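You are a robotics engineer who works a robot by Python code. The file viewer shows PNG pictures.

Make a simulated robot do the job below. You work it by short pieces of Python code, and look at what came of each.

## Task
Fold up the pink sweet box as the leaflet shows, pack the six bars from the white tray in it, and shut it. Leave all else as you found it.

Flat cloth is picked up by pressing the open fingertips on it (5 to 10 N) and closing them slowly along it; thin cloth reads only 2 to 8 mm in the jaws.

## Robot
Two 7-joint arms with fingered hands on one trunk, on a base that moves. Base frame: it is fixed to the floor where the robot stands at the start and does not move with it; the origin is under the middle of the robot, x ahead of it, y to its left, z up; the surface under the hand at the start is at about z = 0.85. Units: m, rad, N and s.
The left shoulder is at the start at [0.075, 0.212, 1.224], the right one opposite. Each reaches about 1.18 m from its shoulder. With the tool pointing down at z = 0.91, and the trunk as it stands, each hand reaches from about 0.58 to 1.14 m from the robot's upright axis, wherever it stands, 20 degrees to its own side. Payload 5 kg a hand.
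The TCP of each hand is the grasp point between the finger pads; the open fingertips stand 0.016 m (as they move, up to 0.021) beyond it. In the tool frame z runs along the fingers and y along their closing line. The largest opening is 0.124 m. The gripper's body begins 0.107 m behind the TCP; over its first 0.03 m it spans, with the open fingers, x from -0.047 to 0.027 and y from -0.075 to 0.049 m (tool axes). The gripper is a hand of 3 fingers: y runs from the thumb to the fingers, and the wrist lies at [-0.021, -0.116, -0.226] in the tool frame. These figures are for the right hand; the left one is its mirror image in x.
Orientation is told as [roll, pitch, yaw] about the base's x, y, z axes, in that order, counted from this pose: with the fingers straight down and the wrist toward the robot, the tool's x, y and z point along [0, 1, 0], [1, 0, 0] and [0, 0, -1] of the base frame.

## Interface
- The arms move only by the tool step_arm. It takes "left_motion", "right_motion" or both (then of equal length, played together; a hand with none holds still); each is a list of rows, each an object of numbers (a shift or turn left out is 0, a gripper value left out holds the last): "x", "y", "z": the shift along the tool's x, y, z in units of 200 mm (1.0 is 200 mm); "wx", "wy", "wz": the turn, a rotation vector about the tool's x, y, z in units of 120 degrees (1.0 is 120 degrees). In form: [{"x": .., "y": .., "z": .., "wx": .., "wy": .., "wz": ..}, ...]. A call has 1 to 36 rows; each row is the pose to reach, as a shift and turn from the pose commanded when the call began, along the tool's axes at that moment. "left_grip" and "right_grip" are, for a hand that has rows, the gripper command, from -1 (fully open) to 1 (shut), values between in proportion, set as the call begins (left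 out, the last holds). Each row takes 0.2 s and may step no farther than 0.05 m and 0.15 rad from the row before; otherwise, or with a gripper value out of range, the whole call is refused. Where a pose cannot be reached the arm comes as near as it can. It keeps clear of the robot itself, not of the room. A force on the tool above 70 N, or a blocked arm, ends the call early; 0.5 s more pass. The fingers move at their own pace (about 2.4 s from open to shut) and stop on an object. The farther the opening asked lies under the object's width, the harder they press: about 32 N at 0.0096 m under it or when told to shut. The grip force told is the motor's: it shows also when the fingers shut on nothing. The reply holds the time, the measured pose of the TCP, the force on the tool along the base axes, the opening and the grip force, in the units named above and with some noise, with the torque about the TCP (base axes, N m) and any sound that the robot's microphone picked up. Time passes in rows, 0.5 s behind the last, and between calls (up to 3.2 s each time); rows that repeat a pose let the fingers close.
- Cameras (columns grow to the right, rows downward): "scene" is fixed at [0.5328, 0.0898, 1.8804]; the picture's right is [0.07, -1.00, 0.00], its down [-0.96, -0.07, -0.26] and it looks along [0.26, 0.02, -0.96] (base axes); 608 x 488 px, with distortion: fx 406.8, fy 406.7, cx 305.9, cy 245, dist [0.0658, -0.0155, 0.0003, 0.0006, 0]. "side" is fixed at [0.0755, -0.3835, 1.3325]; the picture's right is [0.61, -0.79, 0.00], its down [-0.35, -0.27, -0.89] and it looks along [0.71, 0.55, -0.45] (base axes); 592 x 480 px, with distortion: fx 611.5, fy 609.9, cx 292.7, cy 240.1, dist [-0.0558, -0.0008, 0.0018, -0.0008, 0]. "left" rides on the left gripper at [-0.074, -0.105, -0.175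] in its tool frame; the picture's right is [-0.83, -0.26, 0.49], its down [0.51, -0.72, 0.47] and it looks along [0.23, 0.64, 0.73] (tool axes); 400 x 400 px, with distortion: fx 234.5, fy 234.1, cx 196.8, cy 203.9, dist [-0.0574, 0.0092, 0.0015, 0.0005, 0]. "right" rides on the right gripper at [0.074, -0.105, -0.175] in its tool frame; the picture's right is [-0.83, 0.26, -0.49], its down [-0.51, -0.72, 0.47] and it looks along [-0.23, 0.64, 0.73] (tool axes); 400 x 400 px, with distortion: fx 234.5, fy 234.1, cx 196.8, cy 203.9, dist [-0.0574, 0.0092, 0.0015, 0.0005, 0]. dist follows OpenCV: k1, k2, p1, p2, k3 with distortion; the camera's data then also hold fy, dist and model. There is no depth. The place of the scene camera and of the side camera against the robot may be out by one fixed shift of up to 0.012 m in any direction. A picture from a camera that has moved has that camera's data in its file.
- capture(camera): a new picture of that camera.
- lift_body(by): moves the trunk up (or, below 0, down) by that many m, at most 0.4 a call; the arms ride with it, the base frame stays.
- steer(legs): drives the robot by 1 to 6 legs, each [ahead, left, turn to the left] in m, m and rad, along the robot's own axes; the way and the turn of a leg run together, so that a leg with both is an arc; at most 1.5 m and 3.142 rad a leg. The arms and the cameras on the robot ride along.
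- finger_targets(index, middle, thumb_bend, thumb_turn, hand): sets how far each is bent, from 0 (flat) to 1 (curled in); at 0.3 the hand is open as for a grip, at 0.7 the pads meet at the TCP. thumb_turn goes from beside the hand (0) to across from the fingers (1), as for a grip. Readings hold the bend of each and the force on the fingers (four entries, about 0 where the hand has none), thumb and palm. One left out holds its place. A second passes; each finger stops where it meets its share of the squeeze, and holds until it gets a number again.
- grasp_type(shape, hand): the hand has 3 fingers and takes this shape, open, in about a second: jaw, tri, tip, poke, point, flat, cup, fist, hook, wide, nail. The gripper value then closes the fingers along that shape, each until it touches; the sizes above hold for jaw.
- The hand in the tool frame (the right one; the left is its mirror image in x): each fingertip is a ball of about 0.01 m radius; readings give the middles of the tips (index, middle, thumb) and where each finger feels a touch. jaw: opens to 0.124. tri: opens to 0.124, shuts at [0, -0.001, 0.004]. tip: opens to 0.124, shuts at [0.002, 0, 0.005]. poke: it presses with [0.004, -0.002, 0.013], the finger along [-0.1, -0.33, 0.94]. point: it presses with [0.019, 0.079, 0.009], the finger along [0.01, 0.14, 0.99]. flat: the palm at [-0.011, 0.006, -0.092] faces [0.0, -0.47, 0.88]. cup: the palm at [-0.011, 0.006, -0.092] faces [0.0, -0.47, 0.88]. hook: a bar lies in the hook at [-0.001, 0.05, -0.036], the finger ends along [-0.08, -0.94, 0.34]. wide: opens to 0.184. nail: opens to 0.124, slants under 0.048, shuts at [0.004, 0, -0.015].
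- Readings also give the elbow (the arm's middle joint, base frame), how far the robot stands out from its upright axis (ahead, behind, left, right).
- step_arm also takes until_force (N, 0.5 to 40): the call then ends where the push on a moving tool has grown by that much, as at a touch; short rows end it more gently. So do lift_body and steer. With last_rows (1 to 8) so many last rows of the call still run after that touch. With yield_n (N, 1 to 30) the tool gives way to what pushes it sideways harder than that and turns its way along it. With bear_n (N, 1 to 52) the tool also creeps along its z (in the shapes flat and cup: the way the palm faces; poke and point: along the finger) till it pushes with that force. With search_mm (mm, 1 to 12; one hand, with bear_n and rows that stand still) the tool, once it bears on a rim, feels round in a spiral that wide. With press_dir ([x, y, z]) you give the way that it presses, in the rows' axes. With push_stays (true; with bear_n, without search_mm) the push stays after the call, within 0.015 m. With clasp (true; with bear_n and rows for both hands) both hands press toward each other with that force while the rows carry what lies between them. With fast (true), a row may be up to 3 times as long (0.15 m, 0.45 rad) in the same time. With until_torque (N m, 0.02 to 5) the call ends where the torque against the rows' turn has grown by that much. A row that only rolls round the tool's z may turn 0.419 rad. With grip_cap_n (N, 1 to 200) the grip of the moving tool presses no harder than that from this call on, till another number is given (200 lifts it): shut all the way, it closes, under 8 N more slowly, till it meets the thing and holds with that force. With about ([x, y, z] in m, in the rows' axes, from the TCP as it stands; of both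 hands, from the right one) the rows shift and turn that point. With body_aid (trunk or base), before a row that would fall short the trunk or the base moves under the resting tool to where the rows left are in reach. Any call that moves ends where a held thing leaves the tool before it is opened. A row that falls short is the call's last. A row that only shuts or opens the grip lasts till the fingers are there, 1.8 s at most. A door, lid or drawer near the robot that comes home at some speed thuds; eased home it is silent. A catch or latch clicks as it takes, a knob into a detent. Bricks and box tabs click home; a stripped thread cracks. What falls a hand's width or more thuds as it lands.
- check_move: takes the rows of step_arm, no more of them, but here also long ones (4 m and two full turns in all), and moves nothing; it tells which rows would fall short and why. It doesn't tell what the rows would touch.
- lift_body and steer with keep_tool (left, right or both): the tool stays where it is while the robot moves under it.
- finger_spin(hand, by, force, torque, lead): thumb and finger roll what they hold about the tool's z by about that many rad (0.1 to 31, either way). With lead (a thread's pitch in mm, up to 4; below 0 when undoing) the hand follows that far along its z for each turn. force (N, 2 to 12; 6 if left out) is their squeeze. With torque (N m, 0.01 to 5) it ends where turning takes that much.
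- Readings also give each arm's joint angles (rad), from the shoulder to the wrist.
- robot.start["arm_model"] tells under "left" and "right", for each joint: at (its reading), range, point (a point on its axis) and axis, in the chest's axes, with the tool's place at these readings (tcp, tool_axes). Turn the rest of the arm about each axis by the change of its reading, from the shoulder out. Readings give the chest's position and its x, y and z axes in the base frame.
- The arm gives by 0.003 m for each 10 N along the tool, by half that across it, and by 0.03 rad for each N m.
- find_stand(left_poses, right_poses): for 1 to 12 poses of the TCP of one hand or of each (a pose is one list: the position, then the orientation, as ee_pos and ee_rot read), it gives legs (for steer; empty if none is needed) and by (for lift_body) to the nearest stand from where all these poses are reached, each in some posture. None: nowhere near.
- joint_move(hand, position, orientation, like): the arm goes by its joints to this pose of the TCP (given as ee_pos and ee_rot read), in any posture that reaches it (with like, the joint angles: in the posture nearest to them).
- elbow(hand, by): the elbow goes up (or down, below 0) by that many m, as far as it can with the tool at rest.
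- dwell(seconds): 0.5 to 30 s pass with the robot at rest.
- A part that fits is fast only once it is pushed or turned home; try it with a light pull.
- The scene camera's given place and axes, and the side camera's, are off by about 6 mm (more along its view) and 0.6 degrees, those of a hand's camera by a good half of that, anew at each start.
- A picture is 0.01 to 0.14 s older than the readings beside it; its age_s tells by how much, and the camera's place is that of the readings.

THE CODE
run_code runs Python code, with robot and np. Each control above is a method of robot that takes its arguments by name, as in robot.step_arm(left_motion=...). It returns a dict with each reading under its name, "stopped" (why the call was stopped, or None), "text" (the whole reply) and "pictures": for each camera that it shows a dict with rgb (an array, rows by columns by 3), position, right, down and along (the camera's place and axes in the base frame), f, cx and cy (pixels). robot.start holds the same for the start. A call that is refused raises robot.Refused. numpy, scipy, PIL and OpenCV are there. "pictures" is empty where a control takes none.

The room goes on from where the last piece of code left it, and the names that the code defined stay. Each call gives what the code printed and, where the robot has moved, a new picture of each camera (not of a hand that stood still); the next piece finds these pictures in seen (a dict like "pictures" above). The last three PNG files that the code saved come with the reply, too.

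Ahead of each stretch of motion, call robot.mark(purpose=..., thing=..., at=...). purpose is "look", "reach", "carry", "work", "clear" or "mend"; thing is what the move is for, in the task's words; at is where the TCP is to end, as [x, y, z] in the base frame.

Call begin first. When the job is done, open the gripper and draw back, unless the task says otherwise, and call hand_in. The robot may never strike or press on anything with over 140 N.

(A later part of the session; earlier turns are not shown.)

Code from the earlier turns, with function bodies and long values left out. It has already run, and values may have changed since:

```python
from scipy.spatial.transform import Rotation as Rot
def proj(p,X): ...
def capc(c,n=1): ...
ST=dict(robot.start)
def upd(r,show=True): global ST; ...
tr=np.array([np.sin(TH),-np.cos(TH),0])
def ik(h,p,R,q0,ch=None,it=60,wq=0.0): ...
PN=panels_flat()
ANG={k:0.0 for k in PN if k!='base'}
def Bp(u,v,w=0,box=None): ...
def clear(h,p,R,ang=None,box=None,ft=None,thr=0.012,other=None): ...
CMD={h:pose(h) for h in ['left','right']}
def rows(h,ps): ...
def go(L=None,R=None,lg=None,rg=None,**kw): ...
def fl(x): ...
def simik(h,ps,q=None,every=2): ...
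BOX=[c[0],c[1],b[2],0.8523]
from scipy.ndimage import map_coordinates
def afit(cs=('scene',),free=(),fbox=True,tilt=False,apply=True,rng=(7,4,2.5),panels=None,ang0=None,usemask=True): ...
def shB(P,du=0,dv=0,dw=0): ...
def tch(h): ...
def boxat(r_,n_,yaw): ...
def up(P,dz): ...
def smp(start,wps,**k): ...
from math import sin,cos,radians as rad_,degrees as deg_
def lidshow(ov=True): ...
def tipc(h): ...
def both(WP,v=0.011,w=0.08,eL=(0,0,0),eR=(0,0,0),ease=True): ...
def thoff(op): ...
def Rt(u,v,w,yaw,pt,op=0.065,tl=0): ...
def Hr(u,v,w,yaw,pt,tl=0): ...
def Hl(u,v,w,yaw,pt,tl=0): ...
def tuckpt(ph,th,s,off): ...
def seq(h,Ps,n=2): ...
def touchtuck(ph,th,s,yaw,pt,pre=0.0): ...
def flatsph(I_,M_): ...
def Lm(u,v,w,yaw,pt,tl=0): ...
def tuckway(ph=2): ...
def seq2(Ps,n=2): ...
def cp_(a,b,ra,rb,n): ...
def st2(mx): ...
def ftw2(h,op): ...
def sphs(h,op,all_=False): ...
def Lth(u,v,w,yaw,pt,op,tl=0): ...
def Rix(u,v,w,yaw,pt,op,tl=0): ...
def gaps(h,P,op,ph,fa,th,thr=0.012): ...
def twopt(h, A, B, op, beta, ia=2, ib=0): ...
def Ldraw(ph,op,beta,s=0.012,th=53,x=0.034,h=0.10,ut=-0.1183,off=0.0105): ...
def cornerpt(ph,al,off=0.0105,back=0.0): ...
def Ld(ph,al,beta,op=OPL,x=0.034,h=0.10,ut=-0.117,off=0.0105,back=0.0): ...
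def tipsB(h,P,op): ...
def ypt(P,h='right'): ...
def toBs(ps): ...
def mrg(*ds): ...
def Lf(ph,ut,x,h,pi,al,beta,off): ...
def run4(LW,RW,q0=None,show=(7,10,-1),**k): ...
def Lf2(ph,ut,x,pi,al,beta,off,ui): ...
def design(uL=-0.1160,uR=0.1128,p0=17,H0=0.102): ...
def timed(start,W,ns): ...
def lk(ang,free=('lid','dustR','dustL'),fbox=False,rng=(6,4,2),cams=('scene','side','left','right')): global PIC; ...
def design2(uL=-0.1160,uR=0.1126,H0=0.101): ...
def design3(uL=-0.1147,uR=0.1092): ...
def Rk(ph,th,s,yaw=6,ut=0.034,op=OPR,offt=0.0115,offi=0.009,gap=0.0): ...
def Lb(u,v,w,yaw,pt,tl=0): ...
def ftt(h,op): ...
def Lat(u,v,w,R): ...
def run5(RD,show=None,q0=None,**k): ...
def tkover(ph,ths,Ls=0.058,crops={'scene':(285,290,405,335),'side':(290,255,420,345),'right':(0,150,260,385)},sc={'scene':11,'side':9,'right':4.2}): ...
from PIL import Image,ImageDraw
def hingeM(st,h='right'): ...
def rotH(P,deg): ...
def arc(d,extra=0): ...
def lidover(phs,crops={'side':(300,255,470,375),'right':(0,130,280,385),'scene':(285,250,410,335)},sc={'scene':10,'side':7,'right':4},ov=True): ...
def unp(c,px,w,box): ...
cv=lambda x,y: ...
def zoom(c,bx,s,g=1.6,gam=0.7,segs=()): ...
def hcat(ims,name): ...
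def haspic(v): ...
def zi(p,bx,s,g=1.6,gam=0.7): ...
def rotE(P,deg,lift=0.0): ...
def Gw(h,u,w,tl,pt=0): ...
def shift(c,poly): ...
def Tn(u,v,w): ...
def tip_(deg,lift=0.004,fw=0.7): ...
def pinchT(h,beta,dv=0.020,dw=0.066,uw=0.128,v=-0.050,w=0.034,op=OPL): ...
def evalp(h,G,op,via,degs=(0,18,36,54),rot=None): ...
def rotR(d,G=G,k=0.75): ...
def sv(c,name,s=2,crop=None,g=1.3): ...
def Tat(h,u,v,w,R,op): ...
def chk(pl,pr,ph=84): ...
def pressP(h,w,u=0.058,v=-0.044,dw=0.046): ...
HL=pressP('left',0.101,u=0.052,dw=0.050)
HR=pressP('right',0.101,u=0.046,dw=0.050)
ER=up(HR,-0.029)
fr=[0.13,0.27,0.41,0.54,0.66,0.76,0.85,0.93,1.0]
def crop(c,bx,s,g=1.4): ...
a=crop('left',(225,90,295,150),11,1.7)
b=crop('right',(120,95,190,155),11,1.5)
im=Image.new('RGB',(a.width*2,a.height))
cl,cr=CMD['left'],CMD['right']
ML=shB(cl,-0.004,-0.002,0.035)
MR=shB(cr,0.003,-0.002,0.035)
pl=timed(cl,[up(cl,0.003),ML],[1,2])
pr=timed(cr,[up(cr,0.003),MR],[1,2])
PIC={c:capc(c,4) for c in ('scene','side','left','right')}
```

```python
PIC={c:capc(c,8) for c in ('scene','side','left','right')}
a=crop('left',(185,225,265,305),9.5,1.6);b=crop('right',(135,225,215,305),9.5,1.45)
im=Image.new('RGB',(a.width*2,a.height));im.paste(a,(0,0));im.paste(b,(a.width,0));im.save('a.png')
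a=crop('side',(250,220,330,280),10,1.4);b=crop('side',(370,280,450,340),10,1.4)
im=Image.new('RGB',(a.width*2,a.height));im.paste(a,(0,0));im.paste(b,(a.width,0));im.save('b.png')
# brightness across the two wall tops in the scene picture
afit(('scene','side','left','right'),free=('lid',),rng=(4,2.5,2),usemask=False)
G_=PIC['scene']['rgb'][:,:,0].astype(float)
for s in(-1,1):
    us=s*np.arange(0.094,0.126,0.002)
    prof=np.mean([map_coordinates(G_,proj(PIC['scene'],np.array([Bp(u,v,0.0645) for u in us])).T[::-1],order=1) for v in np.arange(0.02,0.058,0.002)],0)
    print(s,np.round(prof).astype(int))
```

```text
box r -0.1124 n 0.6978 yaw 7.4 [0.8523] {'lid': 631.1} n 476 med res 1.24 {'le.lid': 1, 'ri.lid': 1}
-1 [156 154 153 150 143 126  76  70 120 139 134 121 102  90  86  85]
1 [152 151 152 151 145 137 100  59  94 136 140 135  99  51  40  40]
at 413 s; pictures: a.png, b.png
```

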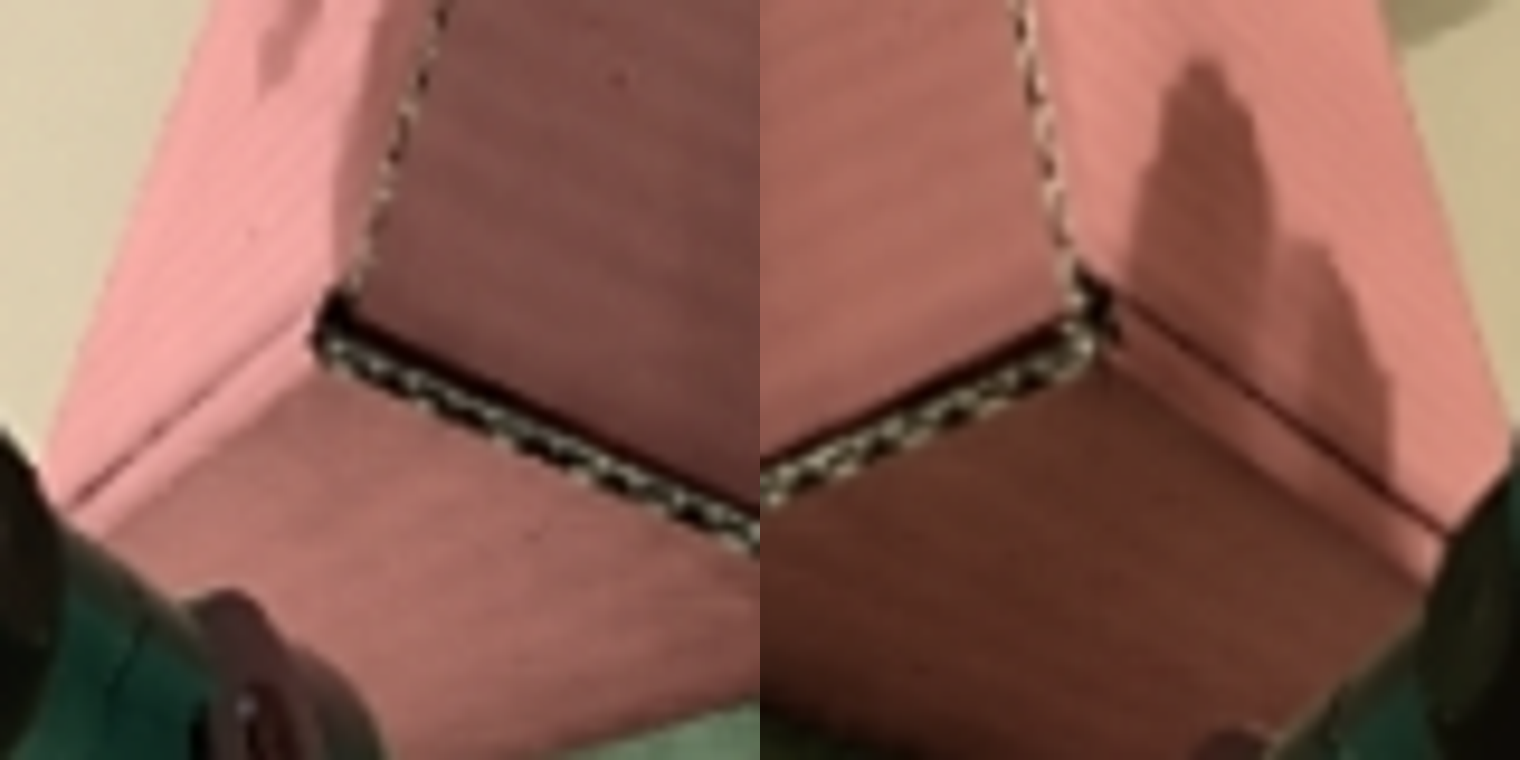

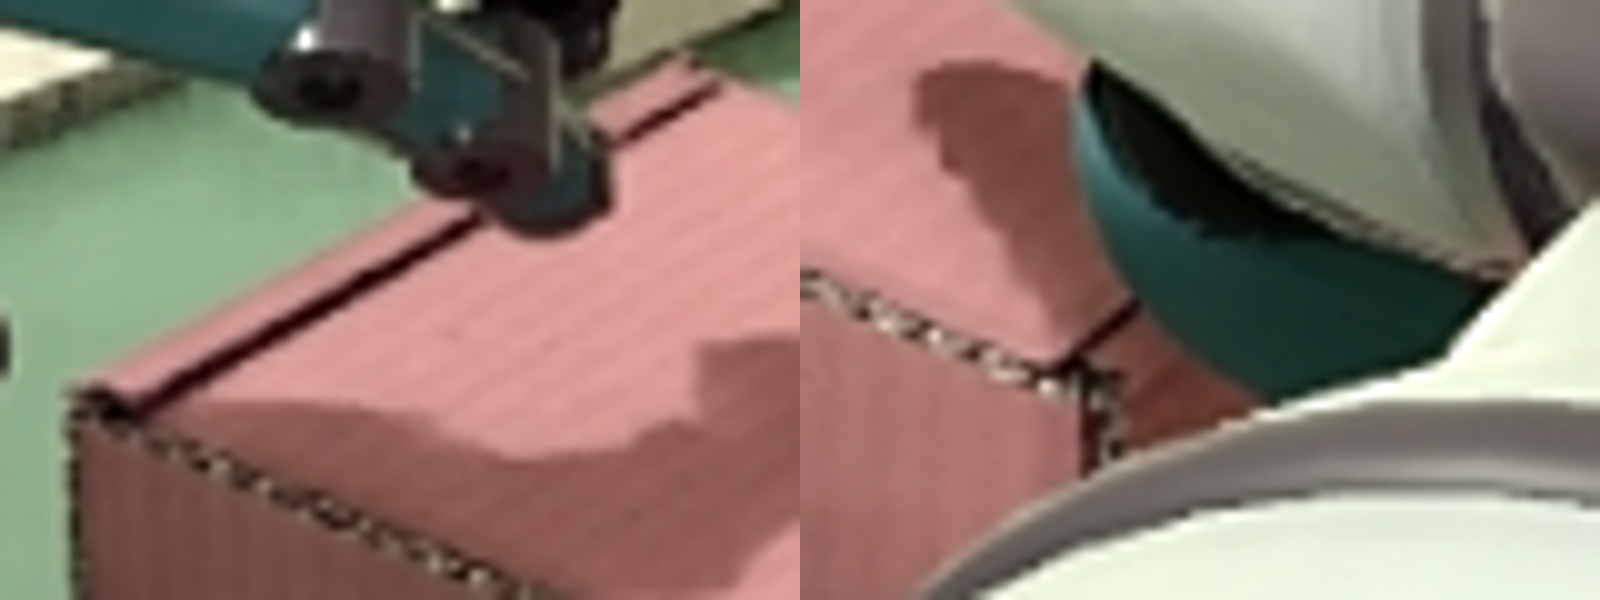

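```python
ANG['lid']=90;BOX[:3]=boxat(-0.1125,0.699,7.5)[:3]
import linecache,re
fn=go.__code__.co_filename;print(fn,pressP.__code__.co_filename)
pat=re.sub(r'\d+',r'\\d+',re.escape(fn))
mine=[k for k in linecache.cache if re.fullmatch(pat,k)]
print(len(mine))
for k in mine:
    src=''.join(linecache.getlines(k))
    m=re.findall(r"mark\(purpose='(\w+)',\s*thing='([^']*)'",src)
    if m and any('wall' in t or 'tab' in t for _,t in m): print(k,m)
```

```text
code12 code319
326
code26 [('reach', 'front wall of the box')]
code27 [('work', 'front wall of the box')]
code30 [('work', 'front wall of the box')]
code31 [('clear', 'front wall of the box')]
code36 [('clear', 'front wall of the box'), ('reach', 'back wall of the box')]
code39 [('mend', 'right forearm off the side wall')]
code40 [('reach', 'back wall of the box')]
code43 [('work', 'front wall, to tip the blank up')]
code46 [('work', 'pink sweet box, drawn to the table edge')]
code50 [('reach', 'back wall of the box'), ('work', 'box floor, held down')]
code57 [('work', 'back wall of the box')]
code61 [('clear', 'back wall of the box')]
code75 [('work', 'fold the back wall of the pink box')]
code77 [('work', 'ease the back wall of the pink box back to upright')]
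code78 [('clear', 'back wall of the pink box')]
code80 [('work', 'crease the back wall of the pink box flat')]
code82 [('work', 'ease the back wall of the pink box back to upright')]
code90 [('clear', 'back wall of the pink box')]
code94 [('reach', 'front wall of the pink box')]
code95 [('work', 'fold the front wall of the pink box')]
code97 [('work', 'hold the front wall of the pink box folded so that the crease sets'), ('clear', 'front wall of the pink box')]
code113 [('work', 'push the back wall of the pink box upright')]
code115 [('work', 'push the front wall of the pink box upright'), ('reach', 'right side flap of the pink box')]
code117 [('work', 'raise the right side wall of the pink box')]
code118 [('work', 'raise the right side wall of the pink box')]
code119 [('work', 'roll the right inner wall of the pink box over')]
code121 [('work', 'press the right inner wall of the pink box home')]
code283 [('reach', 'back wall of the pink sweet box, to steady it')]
at 413 s; pictures: none, as the robot has not moved
```

```python
cl,cr=CMD['left'],CMD['right']
FL=shB(cl,-0.045,-0.045,0.115);FR=shB(cr,0.015,-0.03,0.115)
FR=(FR[0],Rot.from_rotvec([0,0,-rad_(15)]).as_matrix()@FR[1])
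pl=smp(cl,[FL],v=0.03);pr=smp(cr,[FR],n=len(pl))
q=ST['right_joint angles'];mx=0
for a in pr: q,e,pts,mg=ik('right',*a,q);mx=max(mx,pts[3]@tr)
print(len(pl),len(pr),'elbow r max',mx,np.round(q,2));simik('left',pl,every=3)
c=robot.check_move(left_motion=rows('left',pl),right_motion=rows('right',pr));print(c['text'][:80])
if mx<0.335 and 'every row is in reach' in c['text']:
    robot.mark(purpose='clear',thing='pink sweet box',at=fl(FR[0]))
    r=go(pl,pr,lg=-1.0,rg=-1.0)
    PIC={c:capc(c,4) for c in ('scene','side','left','right')}
    lidshow(False)
```

```text
6 6 elbow r max 0.3517594840601902 [ 0.41  0.95 -0.22  2.04  1.33 -0.66 -0.87]
0 [ 1.07  0.74 -1.43  2.03 -0.36 -0.66  0.84] 0.0 el -0.75 0.27 1.11 {}
3 [ 1.16  0.85 -1.43  2.21 -0.22 -0.74  0.78] 0.0 el -0.79 0.27 1.16 {}
5 [ 1.2   0.88 -1.43  2.27 -0.17 -0.77  0.76] 0.0002 el -0.80 0.26 1.18 {}
every row is in reach
left fingertips at the last pose, as now bent (base frame)
at 413 s; pictures: scene, side
```

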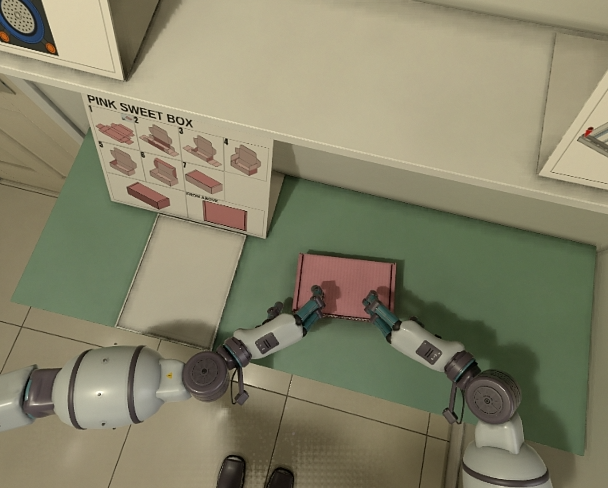

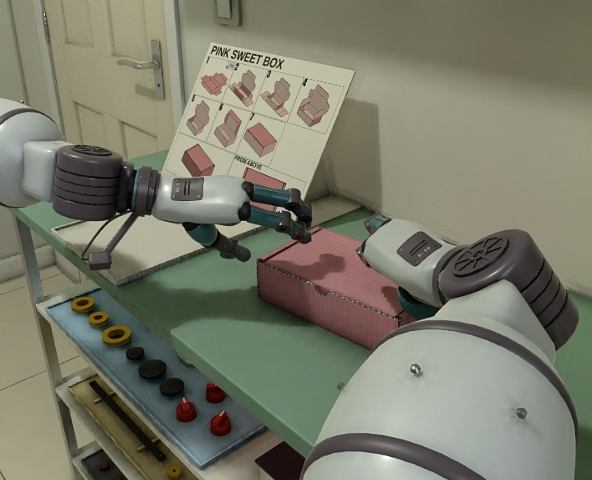

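```python
for du,dv,dw,yw in[(0.0,0.0,0.125,0),(0.0,0.0,0.125,-15),(0.0,0.0,0.125,-30),(0.01,0.02,0.125,-25),(-0.02,0.01,0.125,-20)]:
    F=shB(cr,du,dv,dw);F=(F[0],Rot.from_rotvec([0,0,rad_(yw)]).as_matrix()@F[1]);ps=smp(cr,[F],n=6)
    q=ST['right_joint angles'];mx=0
    for a in ps: q,e,pts,mg=ik('right',*a,q);mx=max(mx,pts[3]@tr)
    print(du,dv,dw,yw,len(ps),'elbow r max %.3f'%mx,np.round(q,2),np.round(tipsB('right',F,0.184)*1000).astype(int).tolist(),clear('right',*F,ft=ftw2('right',0.184),thr=0.05,other=(FL[0],FL[1],ftw2('left',0.184))))
```

```text
0.0 0.0 0.125 0 6 elbow r max 0.327 [ 0.59  0.87 -0.28  1.85  1.69 -0.88 -1.28] [[21, -51, 265], [31, -32, 278], [205, -89, 183]] {}
0.0 0.0 0.125 -15 6 elbow r max 0.334 [ 0.52  0.9  -0.28  2.    1.28 -0.7  -0.83] [[24, -28, 265], [39, -12, 278], [193, -112, 183]] {}
0.0 0.0 0.125 -30 6 elbow r max 0.325 [ 0.46  0.77 -0.22  2.11  0.76 -0.8  -0.4 ] [[34, -7, 265], [53, 4, 278], [175, -132, 183]] {}
0.01 0.02 0.125 -25 6 elbow r max 0.323 [ 0.52  0.82 -0.27  2.02  0.96 -0.74 -0.56] [[40, 7, 265], [58, 19, 278], [191, -106, 183]] {}
-0.02 0.01 0.125 -20 6 elbow r max 0.321 [ 0.53  0.83 -0.3   2.03  1.04 -0.73 -0.63] [[7, -10, 265], [23, 4, 278], [167, -109, 183]] {}
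at 413 s; pictures: none, as the robot has not moved
```

```python
FR=shB(cr,0,0,0.125);FL=shB(cl,-0.04,-0.035,0.125)
pl=smp(cl,[FL],n=6);pr=smp(cr,[FR],n=6)
robot.mark(purpose='clear',thing='pink sweet box',at=fl(FR[0]))
r=go(pl,pr,lg=-1.0,rg=-1.0)
PIC={c:capc(c,4) for c in ('scene','side','left','right')}
lidshow(False)
```

```text
t 415.6 stopped: None
  * left joints allow a turn about the tool's z of: [1.396, -2.967]
  * right joints allow a turn about the tool's z of: [3.491, -2.618]
  left tipsB [[-62, -84, 271], [-74, -68, 284], [-234, -130, 170]] F [0.2, 1.3, -0.1] ff [0.1, 0.0, 0.0, 0.0, 0.0, 0.1] op 0.1832 err [0.9 0.1 0. ] elbow rnz -0.80 0.27 1.19
  right tipsB [[23, -51, 267], [32, -32, 278], [204, -88, 183]] F [0.6, 0.4, 0.4] ff [0.0, 0.0, 0.0, 0.0, 0.1, 0.1] op 0.1824 err [-0.8 -0.3  1.6] elbow rnz 0.33 0.13 1.08
at 416 s; pictures: scene, right, left, side, a.png, b.png, c.png
```

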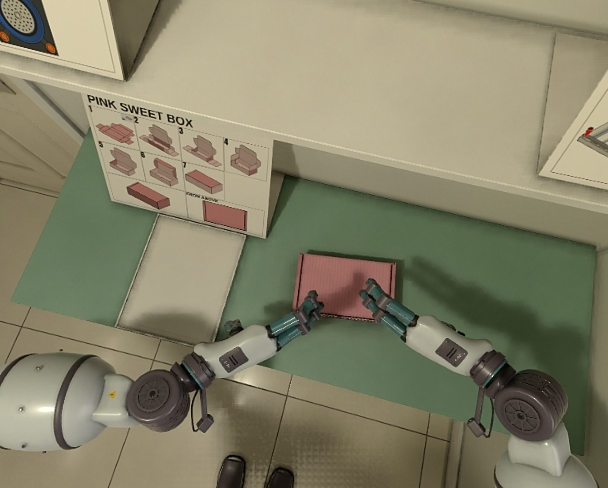

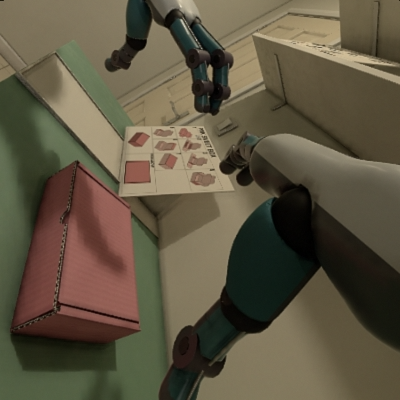

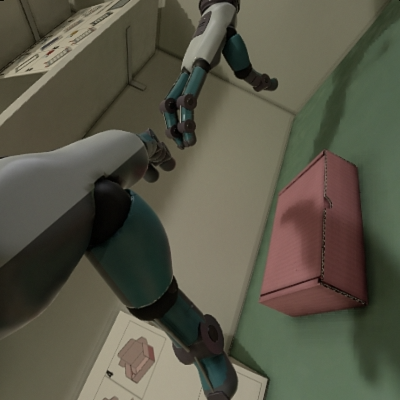

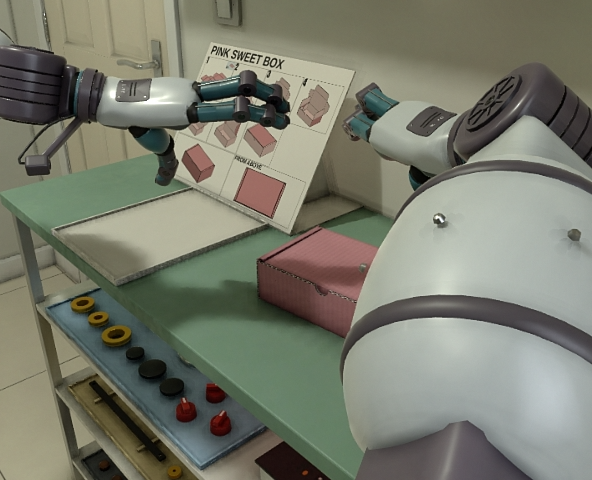

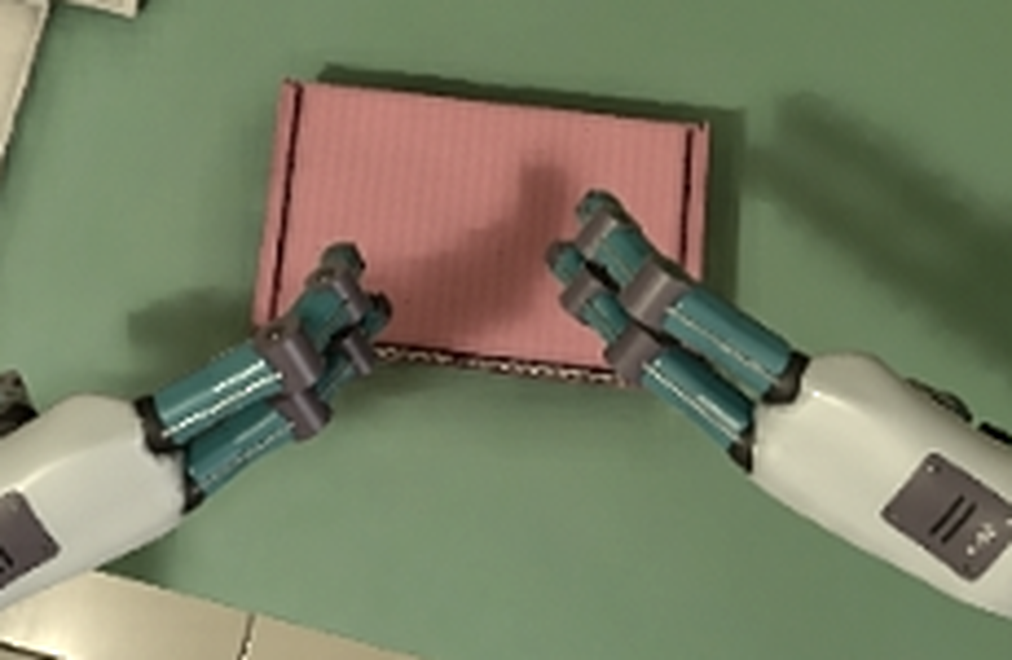

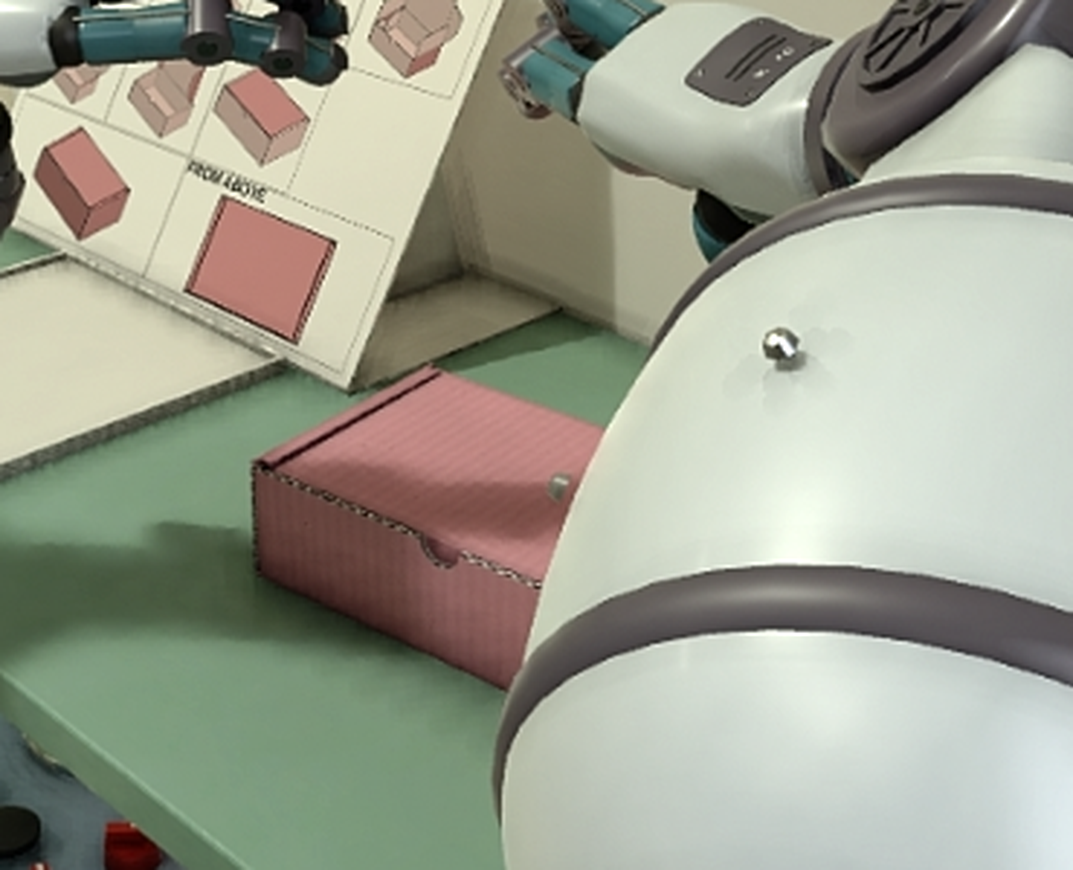

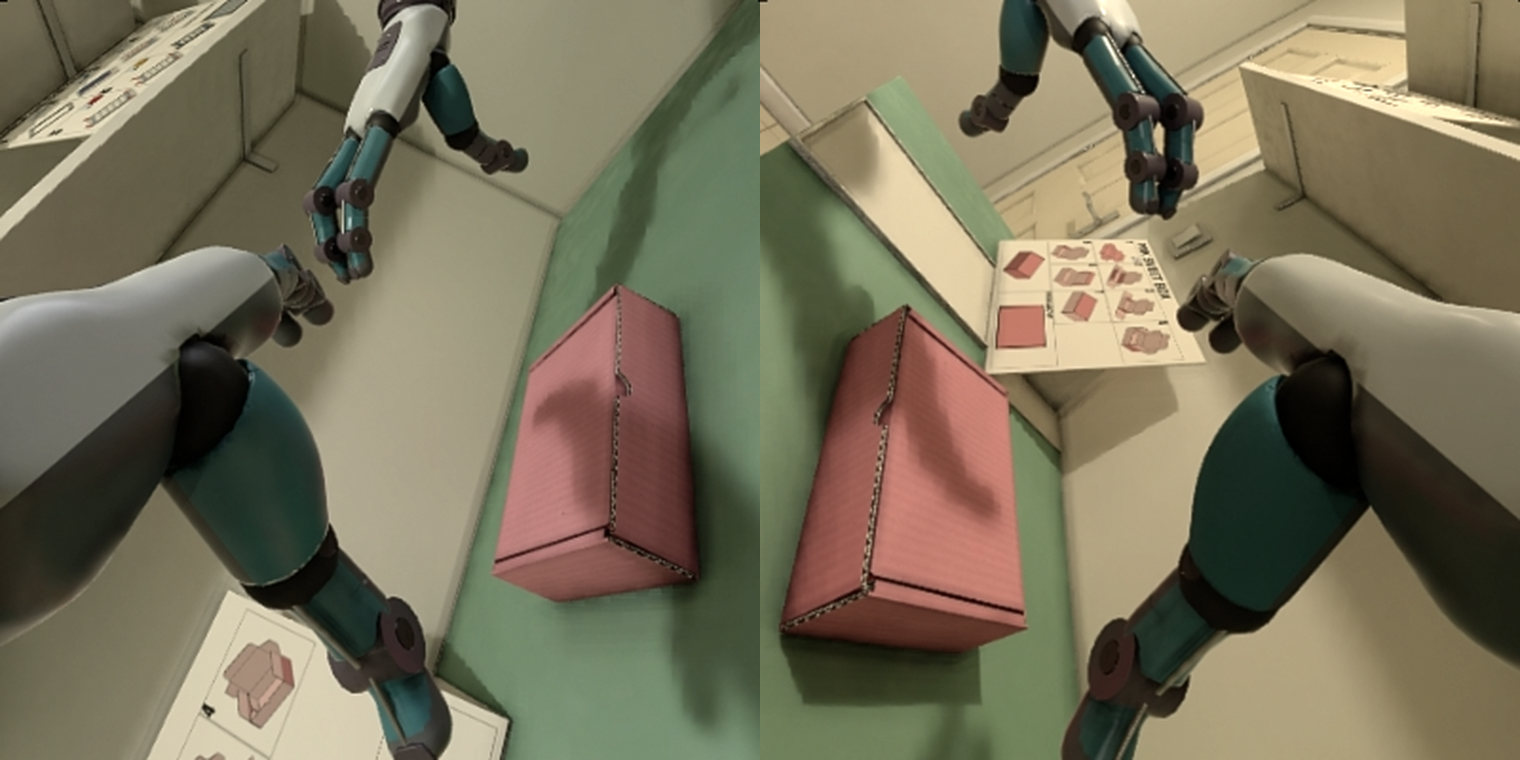

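```python
old={c:PIC[c]['rgb'].astype(float) for c in PIC}
r=robot.dwell(seconds=4);upd(r,False)
PIC={c:capc(c,4) for c in ('scene','side','left','right')}
for c,f in(('scene','a.png'),('side','b.png')):
    Image.fromarray(np.concatenate([robot.start['pictures'][c]['rgb'],PIC[c]['rgb']],1).astype(np.uint8)).resize((1700,int(1700*PIC[c]['rgb'].shape[0]/PIC[c]['rgb'].shape[1]/2)),Image.BICUBIC).save(f)
a=old['side'][220:335,250:350];b=PIC['side']['rgb'][220:335,250:350].astype(float)
print('mean change on the box',np.abs(a-b).mean(),np.percentile(np.abs(a-b),99.5))
Image.fromarray(np.clip(np.concatenate([a,b],1)*1.3,0,255).astype(np.uint8)).resize((1400,805),Image.BICUBIC).save('c.png')
```

```text
mean change on the box 0.5090144927536232 2.0
at 420 s; pictures: scene, side, a.png, b.png, c.png
```

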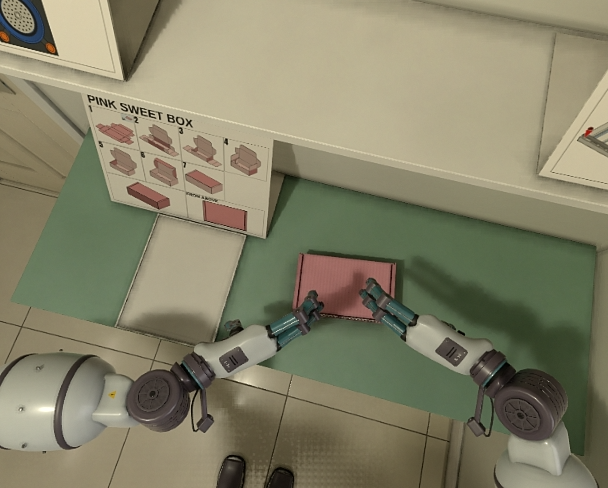

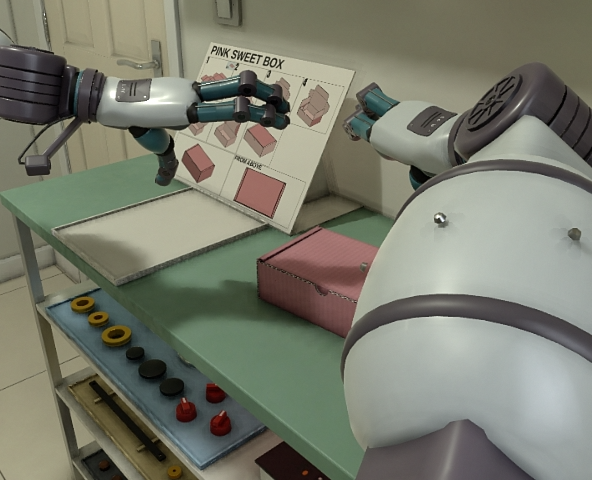

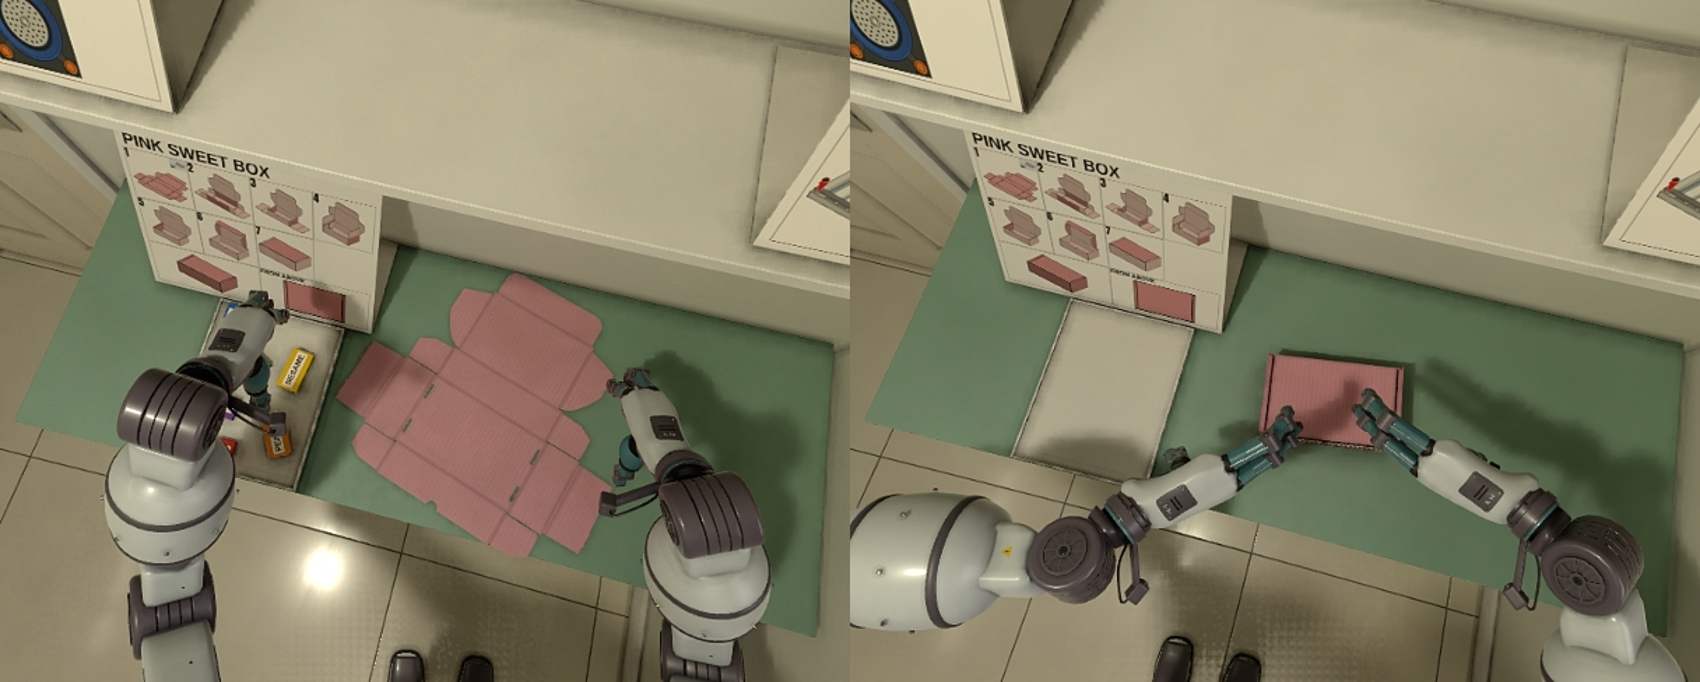

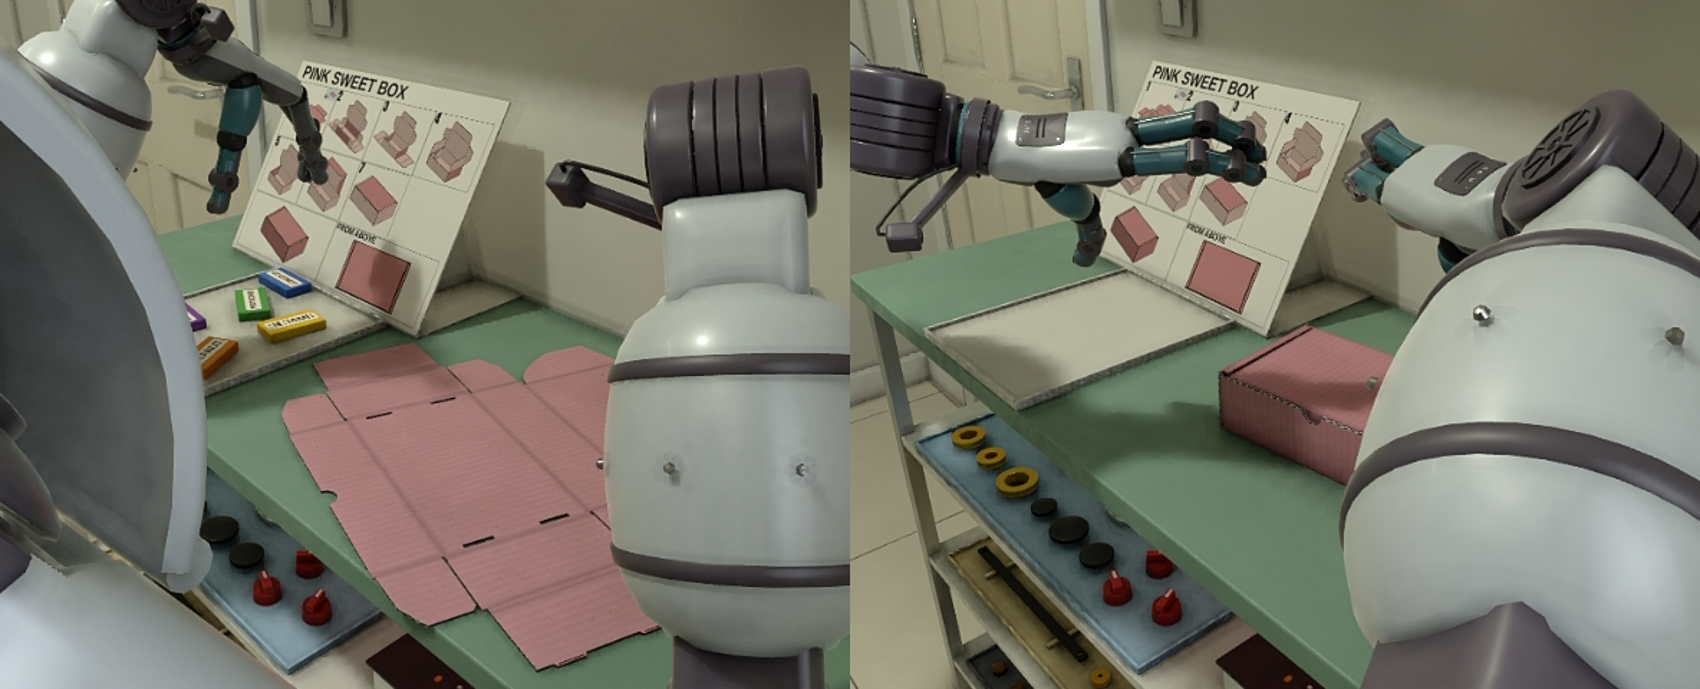

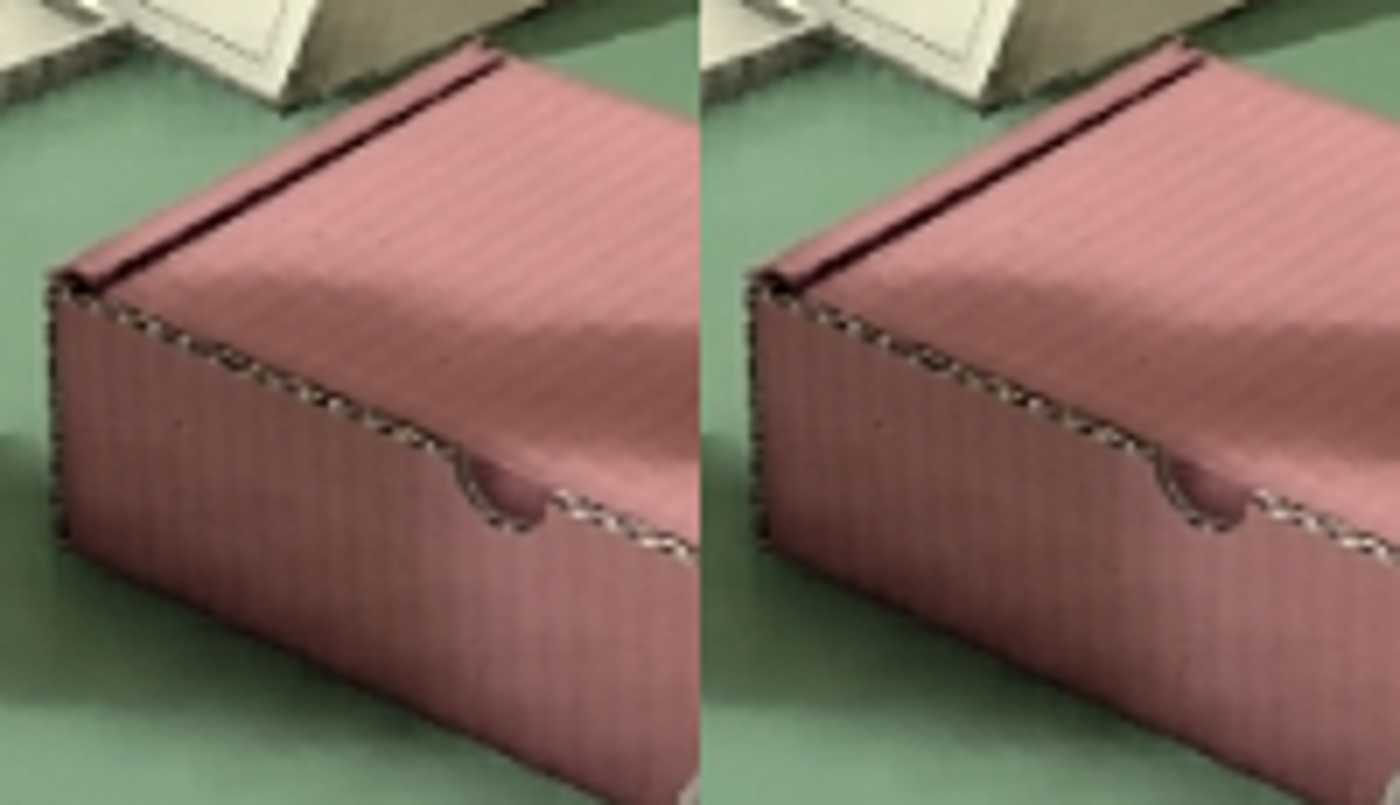

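Request:
hand_in()

```text
Handed in.
```

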